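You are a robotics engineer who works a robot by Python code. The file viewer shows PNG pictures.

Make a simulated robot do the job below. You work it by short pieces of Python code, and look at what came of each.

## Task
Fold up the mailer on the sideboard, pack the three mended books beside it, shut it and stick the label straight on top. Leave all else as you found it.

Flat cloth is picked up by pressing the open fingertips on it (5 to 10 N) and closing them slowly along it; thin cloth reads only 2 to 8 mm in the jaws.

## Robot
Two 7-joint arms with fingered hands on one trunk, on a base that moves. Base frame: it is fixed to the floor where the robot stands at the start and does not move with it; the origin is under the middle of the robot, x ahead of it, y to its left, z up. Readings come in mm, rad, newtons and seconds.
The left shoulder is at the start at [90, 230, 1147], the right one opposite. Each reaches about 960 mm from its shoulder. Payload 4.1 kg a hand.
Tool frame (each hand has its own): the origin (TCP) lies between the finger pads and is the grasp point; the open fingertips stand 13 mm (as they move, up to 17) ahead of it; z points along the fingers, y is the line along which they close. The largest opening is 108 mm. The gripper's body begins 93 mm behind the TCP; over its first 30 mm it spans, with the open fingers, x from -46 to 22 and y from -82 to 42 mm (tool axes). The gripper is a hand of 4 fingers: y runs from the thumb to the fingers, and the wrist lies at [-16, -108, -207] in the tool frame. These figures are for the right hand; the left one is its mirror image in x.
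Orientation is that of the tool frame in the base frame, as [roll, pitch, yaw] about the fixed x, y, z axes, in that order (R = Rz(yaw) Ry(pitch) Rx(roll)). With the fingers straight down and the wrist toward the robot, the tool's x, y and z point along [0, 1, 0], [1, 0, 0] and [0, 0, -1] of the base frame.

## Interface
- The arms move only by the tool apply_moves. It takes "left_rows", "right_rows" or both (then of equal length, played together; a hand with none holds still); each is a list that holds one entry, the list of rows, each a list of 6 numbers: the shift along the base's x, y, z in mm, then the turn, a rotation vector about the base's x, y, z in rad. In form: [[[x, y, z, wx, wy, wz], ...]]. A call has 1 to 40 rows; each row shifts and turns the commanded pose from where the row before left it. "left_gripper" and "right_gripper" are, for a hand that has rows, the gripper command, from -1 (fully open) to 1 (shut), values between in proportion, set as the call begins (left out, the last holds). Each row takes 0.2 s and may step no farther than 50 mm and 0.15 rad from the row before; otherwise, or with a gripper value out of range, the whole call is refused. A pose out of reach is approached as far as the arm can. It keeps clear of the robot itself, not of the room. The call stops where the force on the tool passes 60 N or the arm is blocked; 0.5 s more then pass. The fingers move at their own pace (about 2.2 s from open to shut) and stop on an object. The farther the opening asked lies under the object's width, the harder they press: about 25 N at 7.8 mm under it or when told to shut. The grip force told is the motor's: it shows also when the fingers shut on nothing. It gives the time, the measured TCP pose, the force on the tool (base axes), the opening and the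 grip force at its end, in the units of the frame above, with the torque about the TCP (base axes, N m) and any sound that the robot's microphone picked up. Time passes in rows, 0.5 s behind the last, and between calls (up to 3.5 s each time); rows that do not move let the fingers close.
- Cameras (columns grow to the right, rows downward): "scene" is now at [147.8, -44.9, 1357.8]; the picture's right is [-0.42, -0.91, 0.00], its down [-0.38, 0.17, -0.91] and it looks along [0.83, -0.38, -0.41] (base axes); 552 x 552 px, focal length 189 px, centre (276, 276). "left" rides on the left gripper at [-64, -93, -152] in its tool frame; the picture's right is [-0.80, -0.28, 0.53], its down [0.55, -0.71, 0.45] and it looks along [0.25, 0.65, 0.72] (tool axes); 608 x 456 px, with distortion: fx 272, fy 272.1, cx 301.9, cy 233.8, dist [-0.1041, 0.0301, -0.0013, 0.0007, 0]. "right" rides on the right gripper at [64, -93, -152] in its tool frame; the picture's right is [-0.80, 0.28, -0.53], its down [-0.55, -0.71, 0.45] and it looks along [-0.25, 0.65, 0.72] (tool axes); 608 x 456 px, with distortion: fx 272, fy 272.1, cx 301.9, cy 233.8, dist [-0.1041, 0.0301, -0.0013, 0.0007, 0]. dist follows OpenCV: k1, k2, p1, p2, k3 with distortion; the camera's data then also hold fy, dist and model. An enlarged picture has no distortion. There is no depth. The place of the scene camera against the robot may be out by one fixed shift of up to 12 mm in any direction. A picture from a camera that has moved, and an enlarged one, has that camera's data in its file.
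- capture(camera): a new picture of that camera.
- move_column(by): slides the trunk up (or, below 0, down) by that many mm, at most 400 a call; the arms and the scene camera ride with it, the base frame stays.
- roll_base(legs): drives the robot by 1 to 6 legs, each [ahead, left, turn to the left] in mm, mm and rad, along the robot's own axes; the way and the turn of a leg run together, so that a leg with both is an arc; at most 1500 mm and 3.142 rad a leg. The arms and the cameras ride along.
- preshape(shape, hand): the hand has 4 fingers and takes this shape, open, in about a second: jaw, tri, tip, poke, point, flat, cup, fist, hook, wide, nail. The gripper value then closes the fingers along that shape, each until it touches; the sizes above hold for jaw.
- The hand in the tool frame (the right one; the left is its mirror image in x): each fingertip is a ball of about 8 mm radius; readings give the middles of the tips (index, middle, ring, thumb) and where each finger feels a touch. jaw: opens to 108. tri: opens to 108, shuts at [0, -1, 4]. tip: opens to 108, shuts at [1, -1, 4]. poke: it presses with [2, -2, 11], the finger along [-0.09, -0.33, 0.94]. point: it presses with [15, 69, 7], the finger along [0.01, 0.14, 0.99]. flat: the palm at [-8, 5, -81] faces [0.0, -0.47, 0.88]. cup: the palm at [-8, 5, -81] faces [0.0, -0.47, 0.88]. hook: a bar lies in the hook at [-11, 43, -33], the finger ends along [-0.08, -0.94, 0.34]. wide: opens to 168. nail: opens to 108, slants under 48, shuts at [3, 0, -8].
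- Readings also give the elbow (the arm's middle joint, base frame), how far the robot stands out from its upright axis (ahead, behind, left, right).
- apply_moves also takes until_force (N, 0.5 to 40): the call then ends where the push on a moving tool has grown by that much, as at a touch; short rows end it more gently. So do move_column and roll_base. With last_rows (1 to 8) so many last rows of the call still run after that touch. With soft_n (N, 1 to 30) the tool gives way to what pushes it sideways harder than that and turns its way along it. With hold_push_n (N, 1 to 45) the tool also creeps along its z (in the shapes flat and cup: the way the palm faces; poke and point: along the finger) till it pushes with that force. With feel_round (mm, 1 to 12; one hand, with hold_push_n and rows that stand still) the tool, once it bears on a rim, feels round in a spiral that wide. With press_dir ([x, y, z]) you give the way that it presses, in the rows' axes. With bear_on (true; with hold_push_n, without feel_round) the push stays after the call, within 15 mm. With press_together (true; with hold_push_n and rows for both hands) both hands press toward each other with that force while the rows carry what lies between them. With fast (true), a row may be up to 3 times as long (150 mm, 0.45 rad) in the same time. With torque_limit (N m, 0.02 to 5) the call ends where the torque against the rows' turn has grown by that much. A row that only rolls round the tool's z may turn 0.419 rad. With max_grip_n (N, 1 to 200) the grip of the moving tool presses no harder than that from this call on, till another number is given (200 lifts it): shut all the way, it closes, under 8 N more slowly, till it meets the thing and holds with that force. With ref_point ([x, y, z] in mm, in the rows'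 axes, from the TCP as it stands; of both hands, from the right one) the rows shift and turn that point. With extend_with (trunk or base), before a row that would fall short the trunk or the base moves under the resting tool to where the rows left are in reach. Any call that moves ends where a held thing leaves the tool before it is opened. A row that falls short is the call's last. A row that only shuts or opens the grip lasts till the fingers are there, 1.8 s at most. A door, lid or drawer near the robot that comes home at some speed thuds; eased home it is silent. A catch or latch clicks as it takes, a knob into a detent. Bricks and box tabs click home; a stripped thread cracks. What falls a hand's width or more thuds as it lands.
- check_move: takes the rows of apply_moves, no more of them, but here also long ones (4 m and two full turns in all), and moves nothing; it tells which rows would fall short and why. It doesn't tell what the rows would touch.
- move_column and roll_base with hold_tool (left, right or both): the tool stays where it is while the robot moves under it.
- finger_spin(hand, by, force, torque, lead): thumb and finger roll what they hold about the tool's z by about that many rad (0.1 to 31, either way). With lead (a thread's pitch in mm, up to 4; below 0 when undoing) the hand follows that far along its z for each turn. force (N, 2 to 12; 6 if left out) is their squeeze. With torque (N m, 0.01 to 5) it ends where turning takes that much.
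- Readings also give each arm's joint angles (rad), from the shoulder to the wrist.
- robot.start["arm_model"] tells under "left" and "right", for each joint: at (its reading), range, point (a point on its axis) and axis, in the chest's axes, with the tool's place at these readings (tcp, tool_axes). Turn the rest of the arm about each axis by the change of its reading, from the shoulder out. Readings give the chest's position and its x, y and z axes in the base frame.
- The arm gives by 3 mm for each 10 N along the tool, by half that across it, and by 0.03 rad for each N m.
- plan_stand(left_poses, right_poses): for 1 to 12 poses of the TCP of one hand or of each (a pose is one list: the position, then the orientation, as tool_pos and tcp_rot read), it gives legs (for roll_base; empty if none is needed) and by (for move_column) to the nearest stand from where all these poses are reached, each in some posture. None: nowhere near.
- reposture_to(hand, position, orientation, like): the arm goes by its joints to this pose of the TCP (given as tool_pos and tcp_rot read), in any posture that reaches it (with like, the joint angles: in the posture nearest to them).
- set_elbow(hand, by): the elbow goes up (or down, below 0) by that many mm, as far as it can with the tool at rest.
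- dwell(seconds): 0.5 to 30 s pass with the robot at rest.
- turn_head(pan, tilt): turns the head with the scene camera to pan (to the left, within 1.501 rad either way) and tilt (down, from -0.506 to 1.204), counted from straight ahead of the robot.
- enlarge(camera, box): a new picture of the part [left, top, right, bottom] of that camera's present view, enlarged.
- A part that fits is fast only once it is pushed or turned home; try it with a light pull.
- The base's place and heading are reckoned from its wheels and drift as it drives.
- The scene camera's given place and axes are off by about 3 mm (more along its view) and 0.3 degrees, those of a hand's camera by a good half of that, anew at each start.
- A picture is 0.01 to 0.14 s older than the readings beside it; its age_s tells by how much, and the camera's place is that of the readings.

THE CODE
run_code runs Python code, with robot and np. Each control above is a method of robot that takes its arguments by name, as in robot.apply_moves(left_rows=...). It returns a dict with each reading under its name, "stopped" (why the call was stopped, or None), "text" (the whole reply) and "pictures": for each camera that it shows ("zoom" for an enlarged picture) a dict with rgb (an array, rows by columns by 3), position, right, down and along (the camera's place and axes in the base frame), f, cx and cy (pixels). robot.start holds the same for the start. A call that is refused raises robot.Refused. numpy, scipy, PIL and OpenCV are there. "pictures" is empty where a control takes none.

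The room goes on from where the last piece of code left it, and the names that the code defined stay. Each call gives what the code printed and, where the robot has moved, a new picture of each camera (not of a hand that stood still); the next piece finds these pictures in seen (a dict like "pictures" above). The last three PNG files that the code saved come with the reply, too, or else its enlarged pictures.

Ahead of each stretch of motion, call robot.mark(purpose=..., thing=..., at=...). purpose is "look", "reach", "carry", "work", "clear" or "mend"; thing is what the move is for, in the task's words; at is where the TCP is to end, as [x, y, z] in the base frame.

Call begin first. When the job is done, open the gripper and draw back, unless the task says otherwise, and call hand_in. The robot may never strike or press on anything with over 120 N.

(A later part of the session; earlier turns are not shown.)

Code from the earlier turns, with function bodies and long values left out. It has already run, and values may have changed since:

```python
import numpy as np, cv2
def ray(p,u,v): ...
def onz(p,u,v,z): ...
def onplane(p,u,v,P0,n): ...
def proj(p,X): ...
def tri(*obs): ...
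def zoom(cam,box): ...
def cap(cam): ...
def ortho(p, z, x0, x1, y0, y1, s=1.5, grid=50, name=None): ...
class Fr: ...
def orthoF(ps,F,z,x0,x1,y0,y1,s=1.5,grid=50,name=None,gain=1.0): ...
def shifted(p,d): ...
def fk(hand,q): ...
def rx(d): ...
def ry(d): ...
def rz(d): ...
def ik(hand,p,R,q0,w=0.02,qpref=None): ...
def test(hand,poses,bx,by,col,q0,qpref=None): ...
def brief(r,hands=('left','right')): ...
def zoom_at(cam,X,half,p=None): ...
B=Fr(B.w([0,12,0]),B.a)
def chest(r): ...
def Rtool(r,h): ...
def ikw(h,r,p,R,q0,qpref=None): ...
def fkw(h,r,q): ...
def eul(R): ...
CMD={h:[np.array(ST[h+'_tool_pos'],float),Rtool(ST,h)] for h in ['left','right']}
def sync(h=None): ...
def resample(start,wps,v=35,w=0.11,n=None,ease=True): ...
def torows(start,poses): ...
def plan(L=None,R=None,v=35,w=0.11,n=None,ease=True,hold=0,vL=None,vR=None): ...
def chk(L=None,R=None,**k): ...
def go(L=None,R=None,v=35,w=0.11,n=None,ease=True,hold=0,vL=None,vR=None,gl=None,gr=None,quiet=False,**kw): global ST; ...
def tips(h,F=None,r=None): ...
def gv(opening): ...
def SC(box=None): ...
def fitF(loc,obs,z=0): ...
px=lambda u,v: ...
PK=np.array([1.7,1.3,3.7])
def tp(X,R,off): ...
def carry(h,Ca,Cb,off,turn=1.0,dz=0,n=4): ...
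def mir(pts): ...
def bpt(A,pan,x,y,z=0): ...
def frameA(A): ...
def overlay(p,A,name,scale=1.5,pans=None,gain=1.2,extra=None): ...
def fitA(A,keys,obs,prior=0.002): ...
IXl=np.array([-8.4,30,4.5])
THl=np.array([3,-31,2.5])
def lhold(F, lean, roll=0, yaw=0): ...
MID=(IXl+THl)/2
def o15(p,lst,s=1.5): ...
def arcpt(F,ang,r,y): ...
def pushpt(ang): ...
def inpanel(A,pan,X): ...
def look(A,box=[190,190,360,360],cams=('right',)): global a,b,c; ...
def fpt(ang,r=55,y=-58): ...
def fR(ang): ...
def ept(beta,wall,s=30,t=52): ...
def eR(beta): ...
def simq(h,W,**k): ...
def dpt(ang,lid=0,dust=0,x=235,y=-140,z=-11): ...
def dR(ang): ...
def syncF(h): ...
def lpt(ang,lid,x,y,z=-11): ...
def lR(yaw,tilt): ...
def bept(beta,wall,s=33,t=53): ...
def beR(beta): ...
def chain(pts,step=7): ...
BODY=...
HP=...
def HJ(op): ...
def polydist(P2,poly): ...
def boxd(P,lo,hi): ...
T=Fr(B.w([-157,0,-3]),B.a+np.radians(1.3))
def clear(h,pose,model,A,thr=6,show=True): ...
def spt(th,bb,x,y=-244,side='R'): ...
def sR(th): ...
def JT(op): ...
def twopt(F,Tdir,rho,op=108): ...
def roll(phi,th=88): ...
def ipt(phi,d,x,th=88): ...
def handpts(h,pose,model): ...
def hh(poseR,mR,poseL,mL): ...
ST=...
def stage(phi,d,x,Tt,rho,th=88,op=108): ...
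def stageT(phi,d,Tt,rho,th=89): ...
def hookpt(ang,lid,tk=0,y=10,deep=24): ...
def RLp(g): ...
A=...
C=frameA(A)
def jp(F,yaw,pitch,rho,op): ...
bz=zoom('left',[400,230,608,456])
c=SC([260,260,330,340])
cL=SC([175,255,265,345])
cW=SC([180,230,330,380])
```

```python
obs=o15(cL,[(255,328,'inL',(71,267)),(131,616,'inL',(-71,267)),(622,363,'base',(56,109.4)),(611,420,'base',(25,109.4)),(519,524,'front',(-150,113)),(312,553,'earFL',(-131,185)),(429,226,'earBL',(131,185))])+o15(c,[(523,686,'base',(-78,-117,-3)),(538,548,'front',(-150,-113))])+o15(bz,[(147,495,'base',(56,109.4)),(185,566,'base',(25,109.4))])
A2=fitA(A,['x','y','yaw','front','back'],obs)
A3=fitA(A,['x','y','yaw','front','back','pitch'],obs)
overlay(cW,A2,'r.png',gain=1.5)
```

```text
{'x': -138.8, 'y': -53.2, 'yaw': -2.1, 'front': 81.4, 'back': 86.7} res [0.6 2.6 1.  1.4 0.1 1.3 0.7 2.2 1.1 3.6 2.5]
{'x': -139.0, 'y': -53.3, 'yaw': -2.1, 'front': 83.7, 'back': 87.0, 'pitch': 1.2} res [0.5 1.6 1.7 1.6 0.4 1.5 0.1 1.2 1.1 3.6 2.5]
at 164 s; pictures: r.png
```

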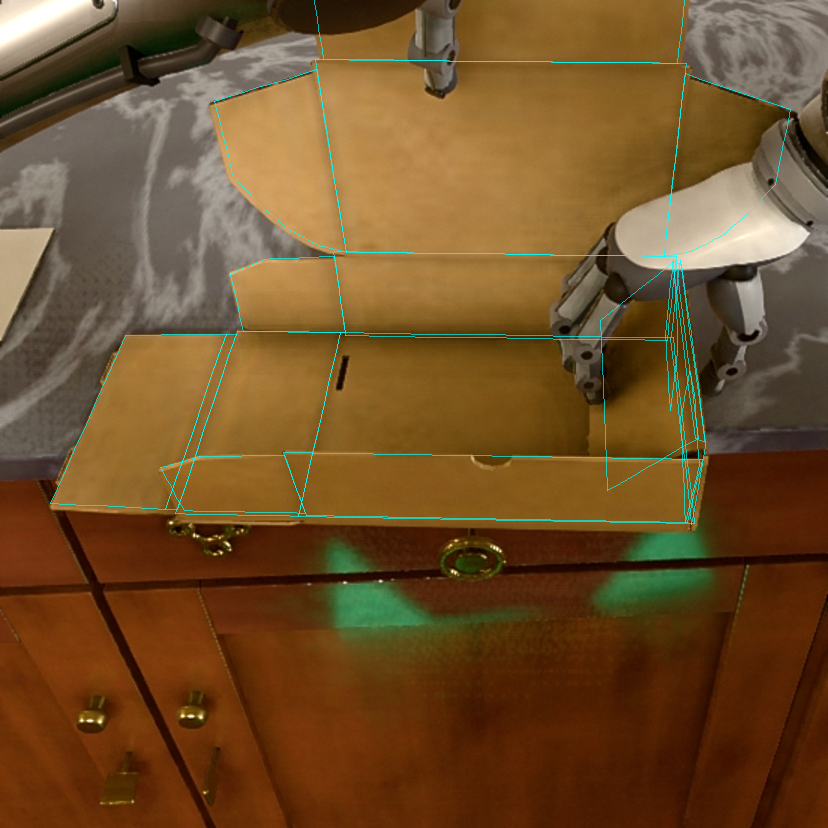

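```python
A=A2; C=frameA(A)
p0,Rr=CMD['right']; print(C.l(p0),C.l(ST['right_tool_pos']))
x0,y0,z0=C.l(p0)
W=[(C.w([x0,y0+(-113.2-y0)*f,z0+(34-z0)*f]),Rr) for f in (0.4,0.7,0.9,1.0)]
robot.mark(purpose='work',thing='mailer: right inner wall',at=W[-1][0].tolist())
ps=W+[W[-1]]*3
r=robot.apply_moves(right_rows=[torows(CMD['right'],ps)],right_gripper=1.0,max_grip_n=18);ST=r
if r['stopped']: sync('right')
else: CMD['right']=list(ps[-1])
brief(r);print(tips('right',C))
look(A,box=[220,230,350,360],cams=('right',));bz=zoom('left',[400,230,608,456]); overlay(bz,A,'l.png',pans=[],gain=1.8)
```

```text
[  1.7 -94.8  39.2] [  1.9 -94.6  37.6]
t 166.2 stopped: None
left pos [-99.2 -40.7 259.1] F [ 0.9  0.2 -0.8] open 58.2 grip 0.1 jaw q [1.257, 0.613, -0.749, 2.1, 0.785, -1.798, 1.084] elb [-283.  286.  250.]
right pos [-141.1 -167.8   33.8] F [ 1.3  0.1 -0.5] open 30.2 grip 16.8 jaw q [1.52, 1.016, -1.613, 1.887, 2.08, -0.621, -0.688] elb [-345. -523.  371.]
  > right_touch: [[8.3, 17.2, 5.0], [-10.6, 16.7, 4.6], -, [0.2, -6.6, 2.5]]
  > right joints allow a turn about the tool's z of: [0.175, -1.745]
[[  -6.5  -92.5   31.5]
 [  11.6  -91.7   31.8]
 [  29.5  -90.1   34.9]
 [   1.9 -127.1   32.5]]
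at 166 s; pictures: scene, right, s.png, r.png, l.png
```

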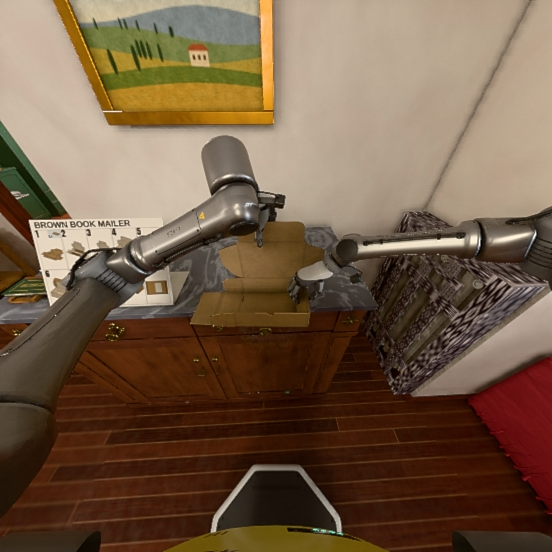

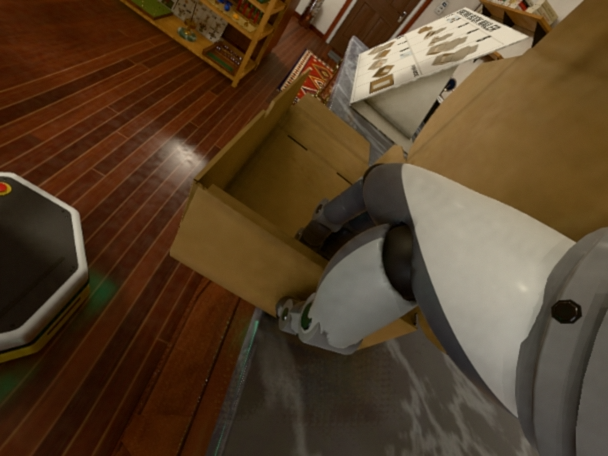

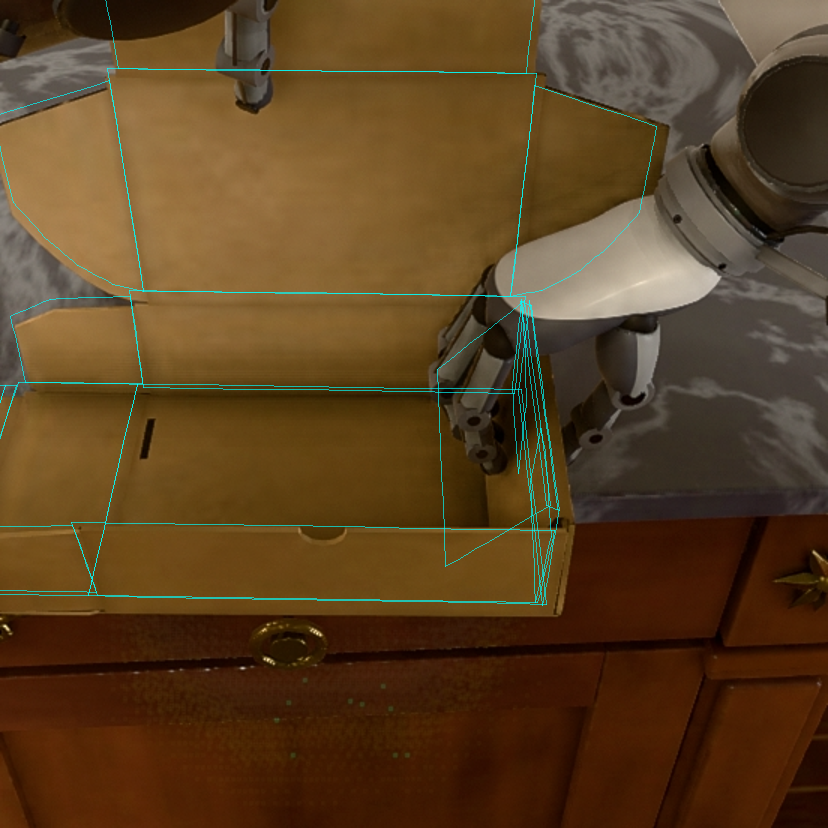

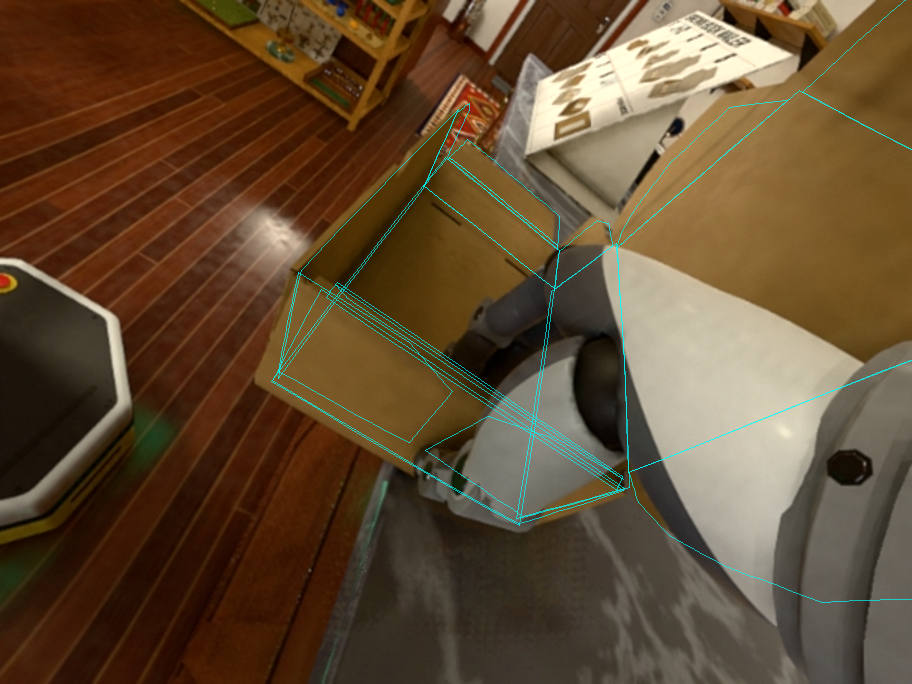

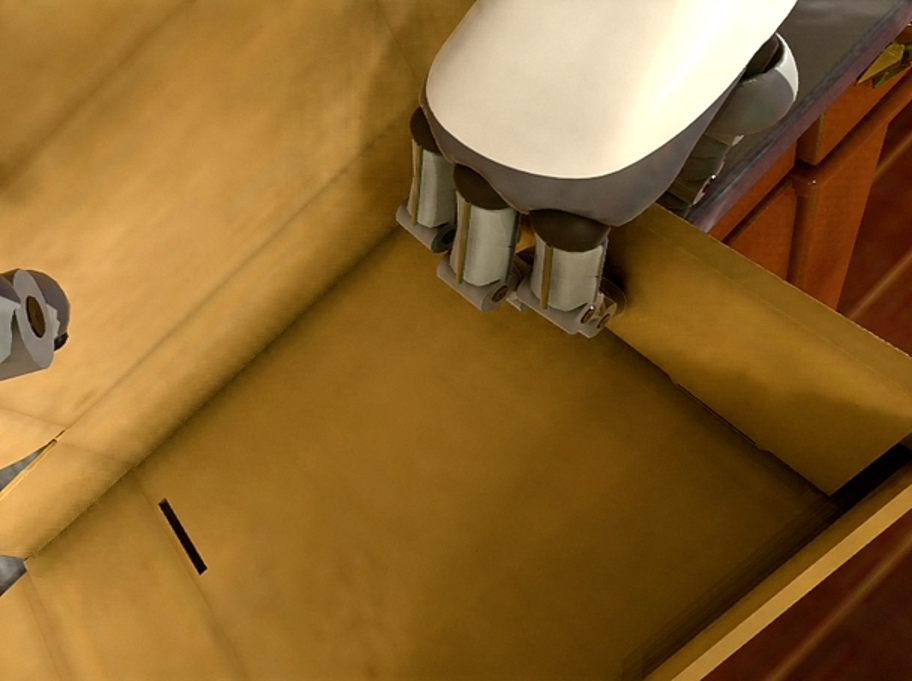

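```python
cL=SC([175,255,265,345]); overlay(cL,A,'l.png',pans=[],gain=1.6)
c=SC([275,275,325,335]); overlay(c,A,'s.png',pans=[],gain=2.0)
bz2=zoom('left',[520,330,608,420]); overlay(bz2,A,'r.png',pans=[],gain=2.4)
```

```text
at 166 s; pictures: l.png, s.png, r.png
```

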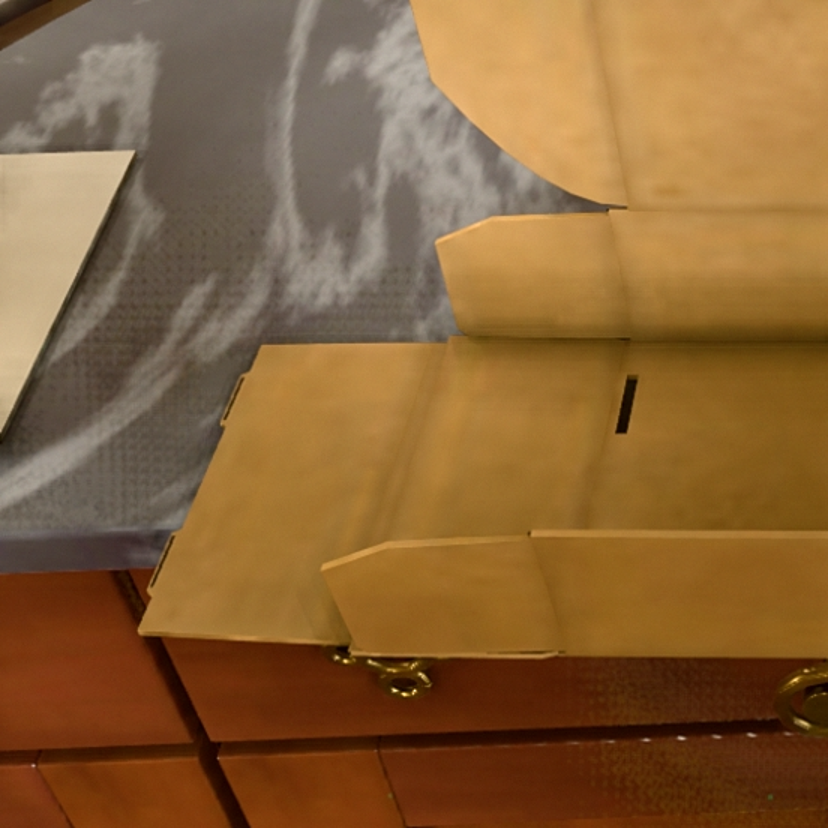

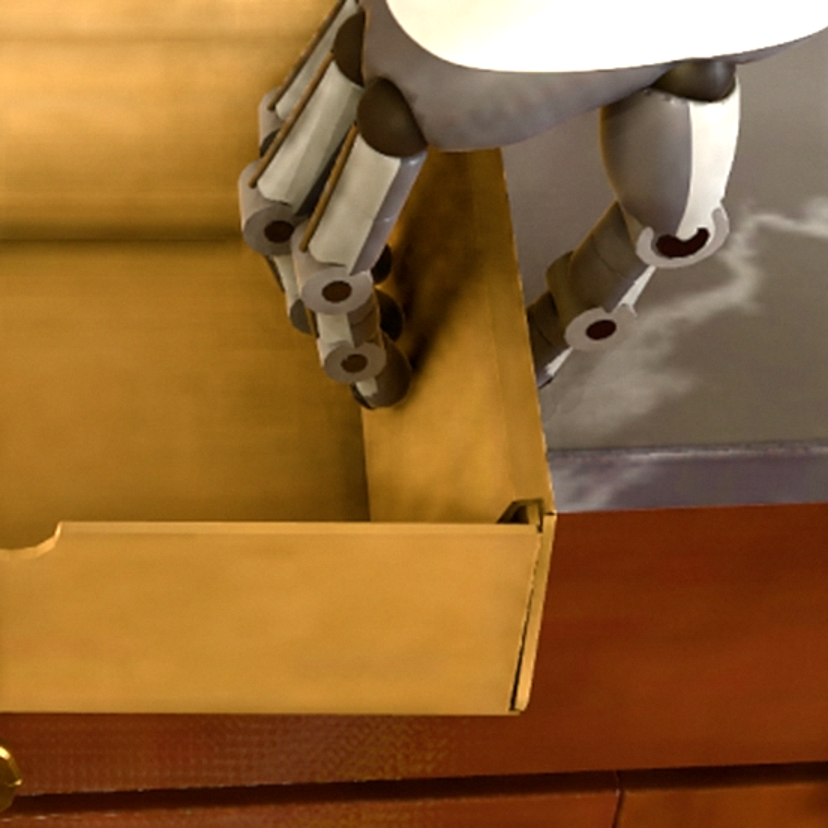

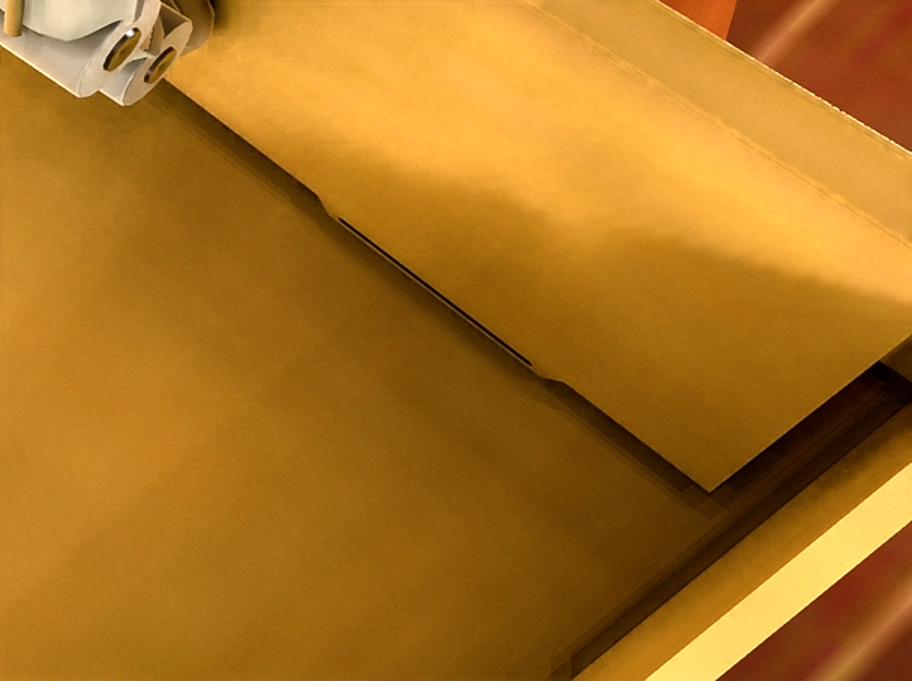

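```python
obs=o15(cL,[(261,345,'inL',(71,267)),(139,633,'inL',(-71,267)),(633,376,'base',(56,109.4)),(621,433,'base',(25,109.4)),(529,534,'front',(-150,113)),(322,568,'earFL',(-131,185)),(436,241,'earBL',(131,185))])+o15(c,[(520,712,'base',(-78,-117,-3)),(536,528,'front',(-150,-113))])+o15(bz,[(162,501,'base',(56,109.4)),(204,573,'base',(25,109.4))])
A=fitA(A,['x','y','yaw','front','back'],obs);C=frameA(A)
A3=fitA(A,['stripR','inR'],o15(bz2,[(708,492,'inR',(-71,-267,-3)),(878,362,'inR',(-74,-197,-3))]))
print(tips('right',C))
p0,Rr=CMD['right']
robot.mark(purpose='work',thing='mailer: right inner wall',at=(p0).tolist())
r=go(R=[(p0+C.R@[0,-1.5,0],Rr)],n=1,hold=4,gr=1.0,max_grip_n=200)
print(tips('right',C))
bz=zoom('left',[400,230,608,456]); overlay(bz,A,'l.png',pans=[],gain=1.8)
```

```text
{'x': -143.8, 'y': -58.5, 'yaw': -1.4, 'front': 82.9, 'back': 88.3} res [0.9 1.8 1.9 1.8 1.9 2.2 0.  0.3 2.  3.8 2.6]
{'stripR': 102.8, 'inR': 57.4} res [ 1.4 12.6]
[[  -2.7  -87.    31.5]
 [  15.4  -86.4   31.8]
 [  33.3  -85.    34.9]
 [   5.2 -121.7   32.5]]
t 167.7 stopped: None
right pos [-142.  -167.8   34.2] F [-1.6  0.2 -0.2] open 22.3 grip 25.0 jaw q [1.518, 1.019, -1.613, 1.888, 2.082, -0.621, -0.689] elb [-343. -524.  370.]
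  > right_touch: [[8.9, 15.3, 5.0], [-9.0, 15.3, 5.2], [-28.3, 14.2, 1.2], [1.1, -7.2, 1.7]]
  > right joints allow a turn about the tool's z of: [0.175, -1.745]
   err right [-0.7  0.1  0.2] 0.6
[[  -3.7  -88.8   31.8]
 [  14.4  -89.6   31.2]
 [  32.3  -89.5   35.6]
 [   3.5 -121.1   31.6]]
at 168 s; pictures: scene, right, l.png
```

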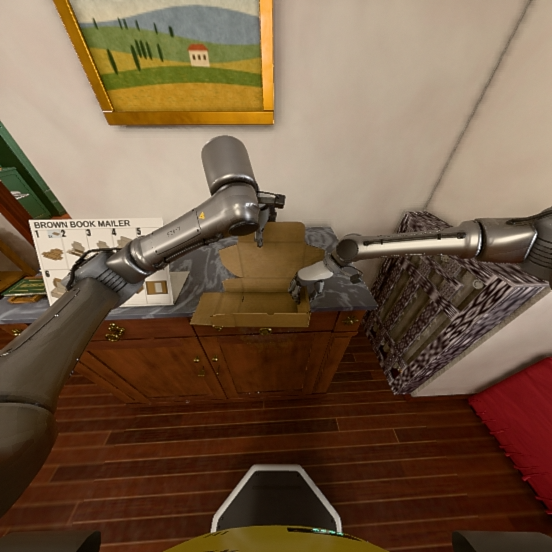

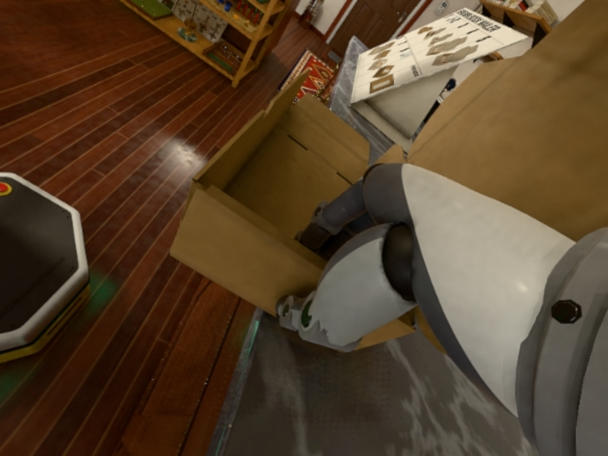

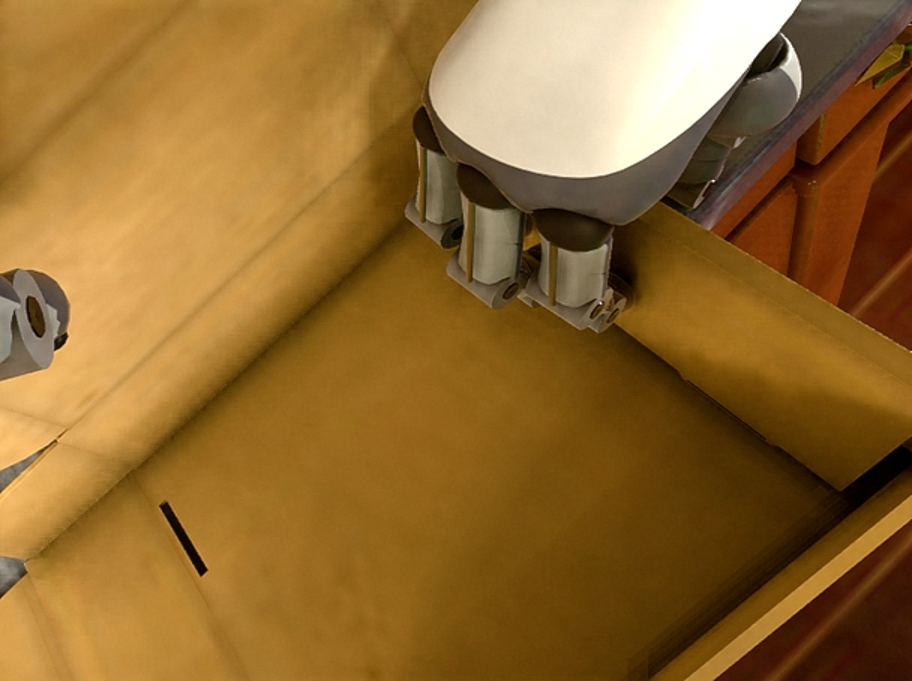

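```python
p0,Rr=CMD['right']
p1=p0+C.R@[0,3,-16.5]
robot.mark(purpose='work',thing='mailer: right inner wall',at=(p1).tolist())
r=go(R=[(p0+C.R@[0,2.5,-1],Rr),(p1,Rr)],n=4,gr=gv(30))
print(tips('right',C))
if not r['stopped']:
    r=go(R=[(p1+C.R@[0,-7,0],Rr)],n=3,hold=5,gr=1.0)
    print(tips('right',C))
bz=zoom('left',[400,230,608,456]); overlay(bz,A,'l.png',pans=[],gain=1.8)
```

```text
t 169.0 stopped: None
right pos [-142.  -165.9   17.9] F [0.4 0.6 1.7] open 30.1 grip 0.0 jaw q [1.497, 0.997, -1.63, 1.874, 2.065, -0.595, -0.698] elb [-342. -523.  365.]
  > right_touch: [-, [-9.0, 18.6, 5.4], [-27.7, 17.3, 1.0], -]
  > right joints allow a turn about the tool's z of: [0.175, -1.745]
   err right [-0.8 -1.   0.4] 0.5
[[  -3.7  -82.1   15.6]
 [  13.1  -83.4   15.3]
 [  32.   -84.8   20.2]
 [   4.1 -124.    14.9]]
t 171.1 stopped: None
right pos [-143.7 -172.    18.9] F [-0.4 -0.7  0.7] open 12.2 grip 24.4 jaw q [1.491, 1.009, -1.625, 1.878, 2.068, -0.602, -0.707] elb [-341. -525.  365.]
  > right_touch: [[9.9, 9.6, 2.9], [-8.7, 8.9, 3.4], [-26.5, 9.5, -0.7], [1.4, -0.5, 2.0]]
  > right joints allow a turn about the tool's z of: [0.175, -1.92]
   err right [-2.3 -0.1  1.4] 0.5
[[  -6.9 -100.3   16.7]
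 [  12.4  -98.7   16.7]
 [  30.2  -99.    21. ]
 [   0.7 -118.9   17.7]]
at 171 s; pictures: scene, right, l.png
```

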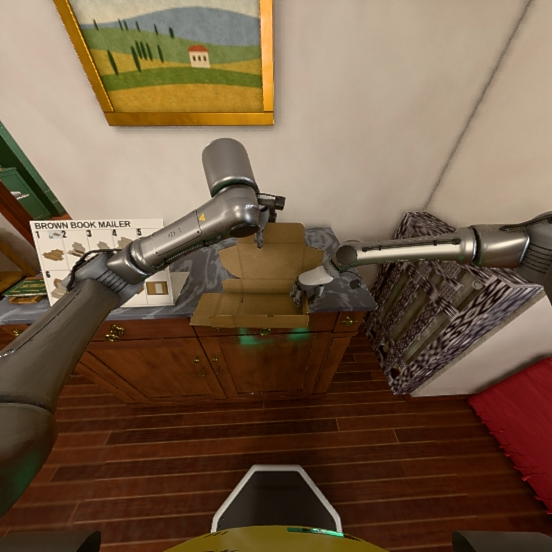

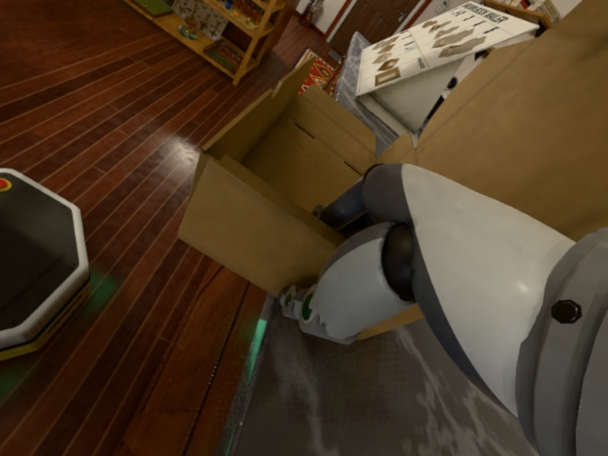

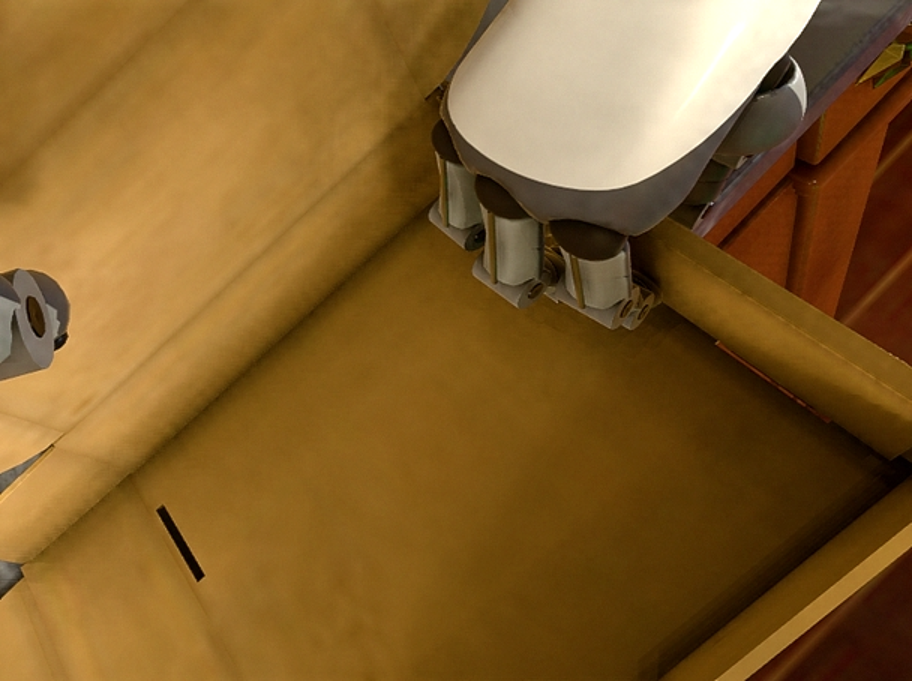

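```python
p0,Rr=CMD['right']
p1=p0+C.R@[0,0,-6]
robot.mark(purpose='work',thing='mailer: right inner wall tabs',at=(p1).tolist())
r=go(R=[(p1,Rr)],n=4,hold=2,ease=False,until_force=30)
print(r['text'][:200]);print(tips('right',C))
bz2=zoom('left',[520,300,608,390]); overlay(bz2,A,'r.png',pans=[],gain=2.4)
c=SC([275,275,325,335]); overlay(c,A,'s.png',pans=[],gain=2.0)
```

```text
t 172.8 stopped: None
right pos [-142.5 -172.7   15.8] F [-2.  -2.6  7.5] open 12.3 grip 25.1 jaw q [1.484, 1.007, -1.621, 1.871, 2.066, -0.602, -0.712] elb [-344. -528.  359.]
  > right_touch: [[9.4, 8.6, 3.2], [-8.7, 7.6, 1.7], [-26.8, 8.1, -0.5], [1.9, -0.8, 1.1]]
  > right joints allow a turn about the tool's z of: [0.175, -2.269]
   err right [-1.1 -0.8  4.3] 0.5
t: 172.8
left_tool_pos: [631.2, -298.2, 1273.0]
left_tcp_rot: [2.976, -0.039, 1.609]
left_contact_force: [-0.2, 0.1, -0.2]
left_mean force: [0.45, 0.22, 0.29]
left_wrist_torque: [-0.01, -0.01, -0.01]

[[  -4.3 -100.9   14. ]
 [  14.  -100.9   14.4]
 [  31.5  -99.7   18. ]
 [   1.8 -121.3   14. ]]
at 173 s; pictures: scene, r.png, s.png
```

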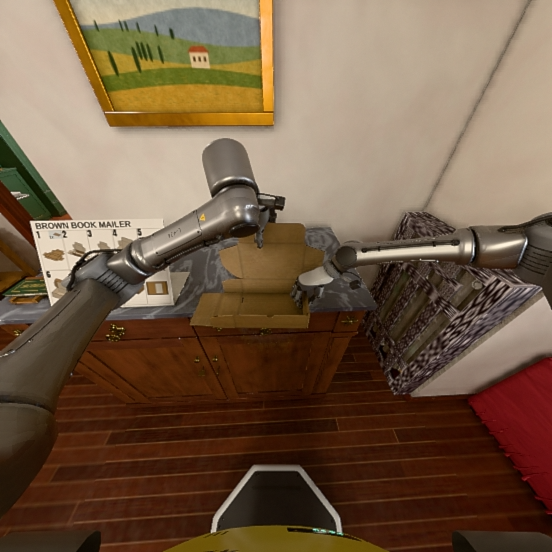

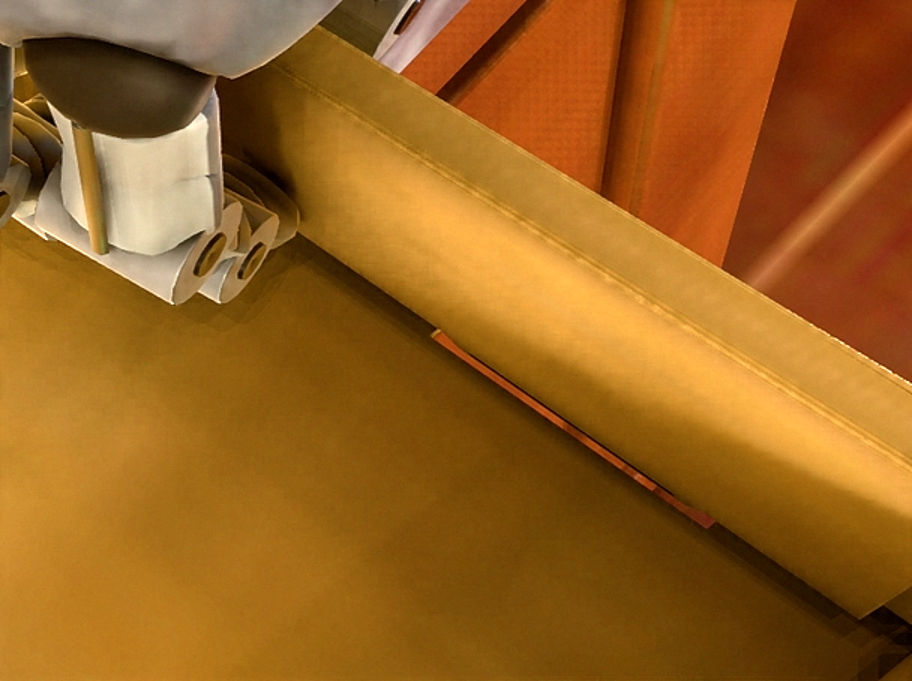

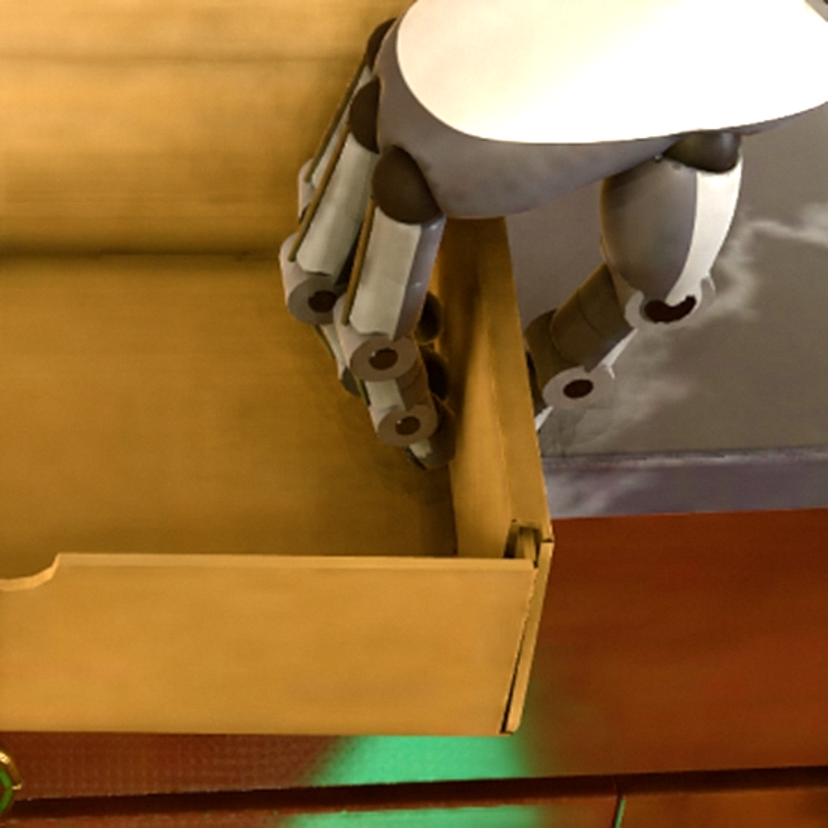

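```python
p0,Rr=CMD['right']
robot.mark(purpose='work',thing='mailer: right inner wall tabs',at=(p0).tolist())
r=go(R=[(p0,Rr)],n=1,hold=4,ease=False,gr=1.0,max_grip_n=5)
print(tips('right',C))
bz2=zoom('left',[520,300,608,390]); overlay(bz2,A,'r.png',pans=[],gain=2.4)
c=SC([275,275,325,335]); overlay(c,A,'s.png',pans=[],gain=2.0)
```

```text
t 174.3 stopped: None
right pos [-142.9 -171.5   13.1] F [-0.5 -0.3  2.4] open 12.9 grip 5.2 jaw q [1.482, 1.005, -1.625, 1.871, 2.065, -0.599, -0.712] elb [-344. -525.  358.]
  > right_touch: [[9.4, 8.2, 3.3], [-10.1, 8.1, 3.0], -, [1.4, -1.7, 2.7]]
  > right joints allow a turn about the tool's z of: [0.175, -2.269]
  > heard: click, click
   err right [-1.6  0.4  1.6] 0.5
[[  -5.3  -99.    11.6]
 [  13.5  -97.6   11.4]
 [  30.8  -98.4   13.9]
 [   3.2 -121.7   10.6]]
at 174 s; pictures: scene, r.png, s.png
```

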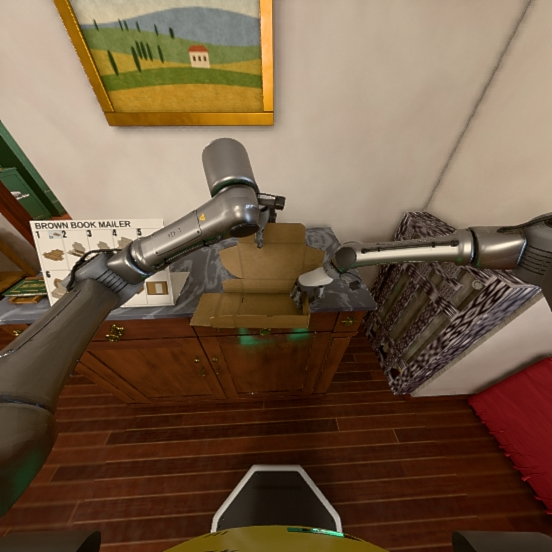

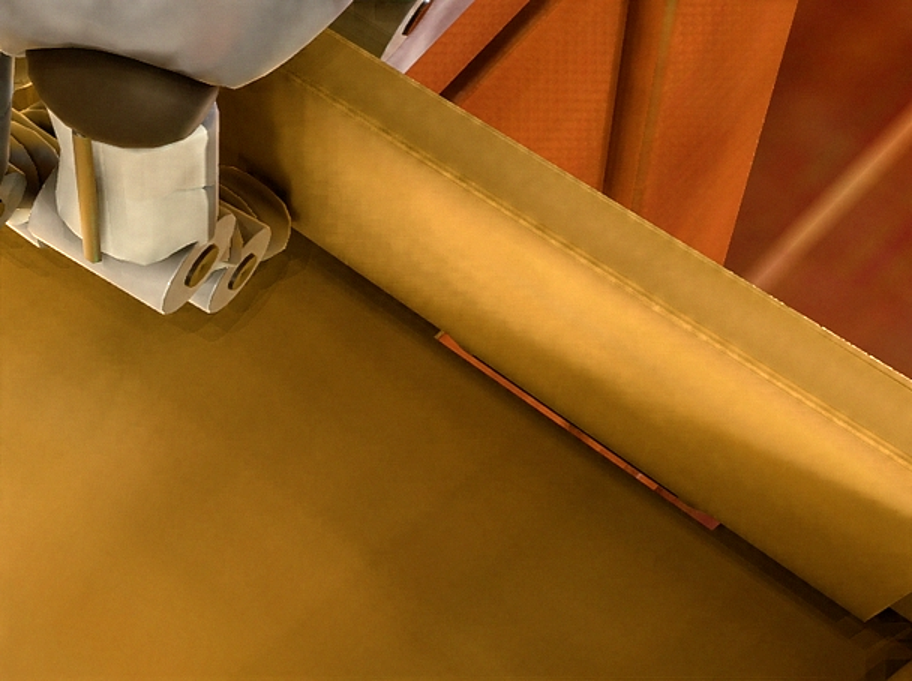

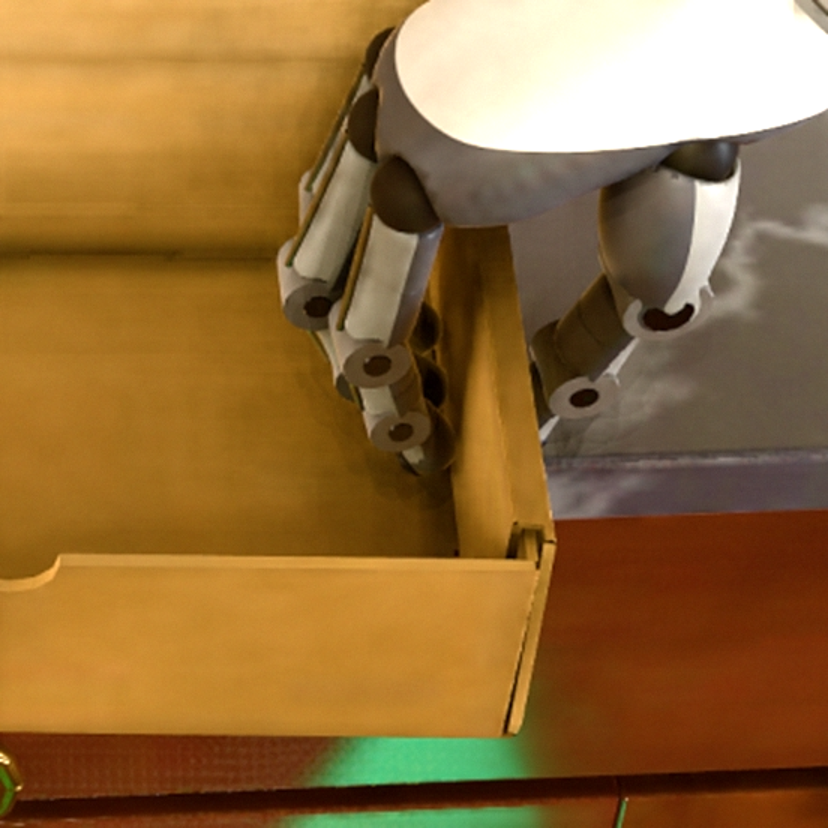

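```python
cL=SC([175,255,265,345]); overlay(cL,A,'l.png',pans=[],gain=1.6)
bz=zoom('left',[400,230,608,456]); overlay(bz,A,'r.png',pans=[],gain=1.8)
cT=SC([200,205,320,325]); overlay(cT,A,'s.png',pans=[],gain=1.4)
for j in robot.start['arm_model']['left']['joints'] if 'joints' in robot.start['arm_model']['left'] else []: print(j)
print(robot.start['arm_model']['left'].keys() if hasattr(robot.start['arm_model']['left'],'keys') else robot.start['arm_model']['left'])
```

```text
dict_keys(['at', 'range', 'point', 'axis', 'slides', 'tcp', 'tool_axes'])
at 174 s; pictures: l.png, r.png, s.png
```

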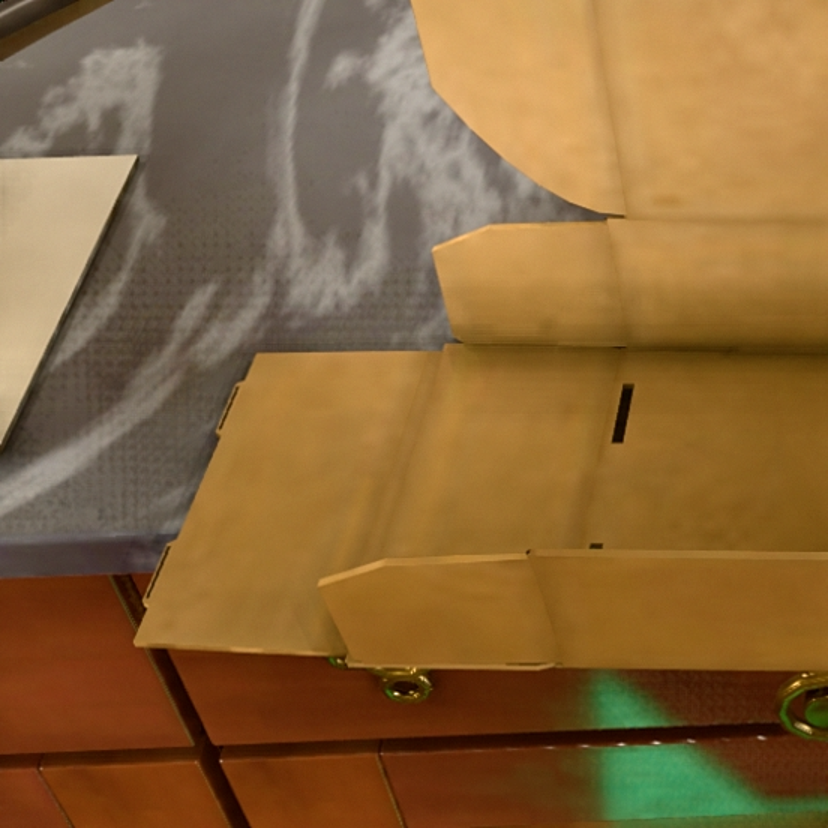

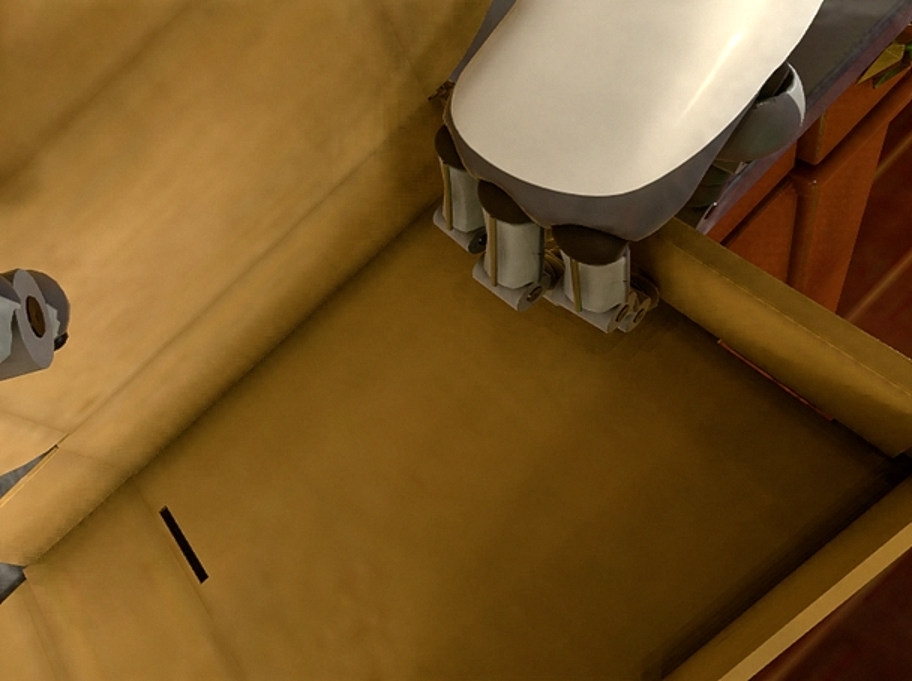

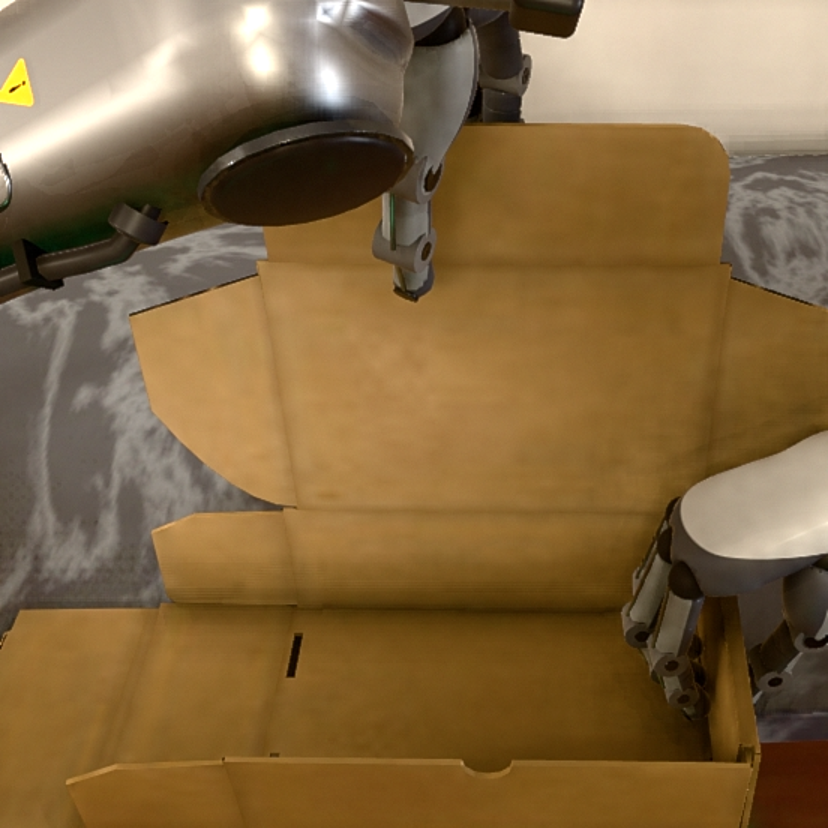

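```python
obs=o15(cL,[(256,353,'inL',(71,267)),(135,645,'inL',(-71,267)),(629,384,'base',(56,109.4)),(618,442,'base',(25,109.4)),(596,544,'base',(-25,109.4)),(527,552,'front',(-150,113)),(319,584,'earFL',(-131,185)),(432,250,'earBL',(131,185)),(435,92,'dustL',(214,168))])+o15(bz,[(164,509,'base',(56,109.4)),(205,581,'base',(25,109.4))])+o15(cT,[(258,262,'lid',(298,105)),(731,264,'lid',(298,-105)),(130,315,'dustL',(269,168)),(752,762,'front',(-150,-113))])
A.update(stripR=70,inR=110,outR=90,earFR=90,earBR=90)
A=fitA(A,['x','y','yaw','front','back','lid','earFL','earBL','dustL'],obs);C=frameA(A)
print(tips('right',C),tips('left',C))
print(robot.start['arm_model']['left']['range'])
overlay(cT,A,'s.png',gain=1.4)
for y in (-117,0,117,230,267): 
    # table edge in C
    xs=np.linspace(-60,30,91); d=[T.l(C.w([x,y,0]))[0] for x in xs]; print(y,np.interp(0,d,xs).round(1))
```

```text
{'x': -146.4, 'y': -57.2, 'yaw': -1.4, 'front': 81.6, 'back': 92.8, 'lid': -4.1, 'earFL': -1.5, 'earBL': -3.7, 'dustL': -0.4} res [0.4 1.9 1.  1.4 1.9 1.1 0.8 0.5 0.4 3.6 2.7 0.8 1.5 1.4 0.4]
[[  -2.7 -100.3   11.6]
 [  16.1  -98.8   11.4]
 [  33.4  -99.7   13.9]
 [   5.8 -122.9   10.6]] [[ 80.1   1.  260.9]
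 [ 85.3  18.2 261.6]
 [ 88.9  35.5 266.3]
 [ 12.1  31.  250. ]]
[[-1.15192, 2.96706], [-0.40143, 2.56563], [-2.56563, 2.56563], [0.03491, 2.51327], [-2.86234, 2.86234], [-2.00713, 2.00713], [-3.00197, 3.00197]]
-117 -3.8
0 -9.3
117 -14.8
230 -20.2
267 -21.9
at 174 s; pictures: s.png
```

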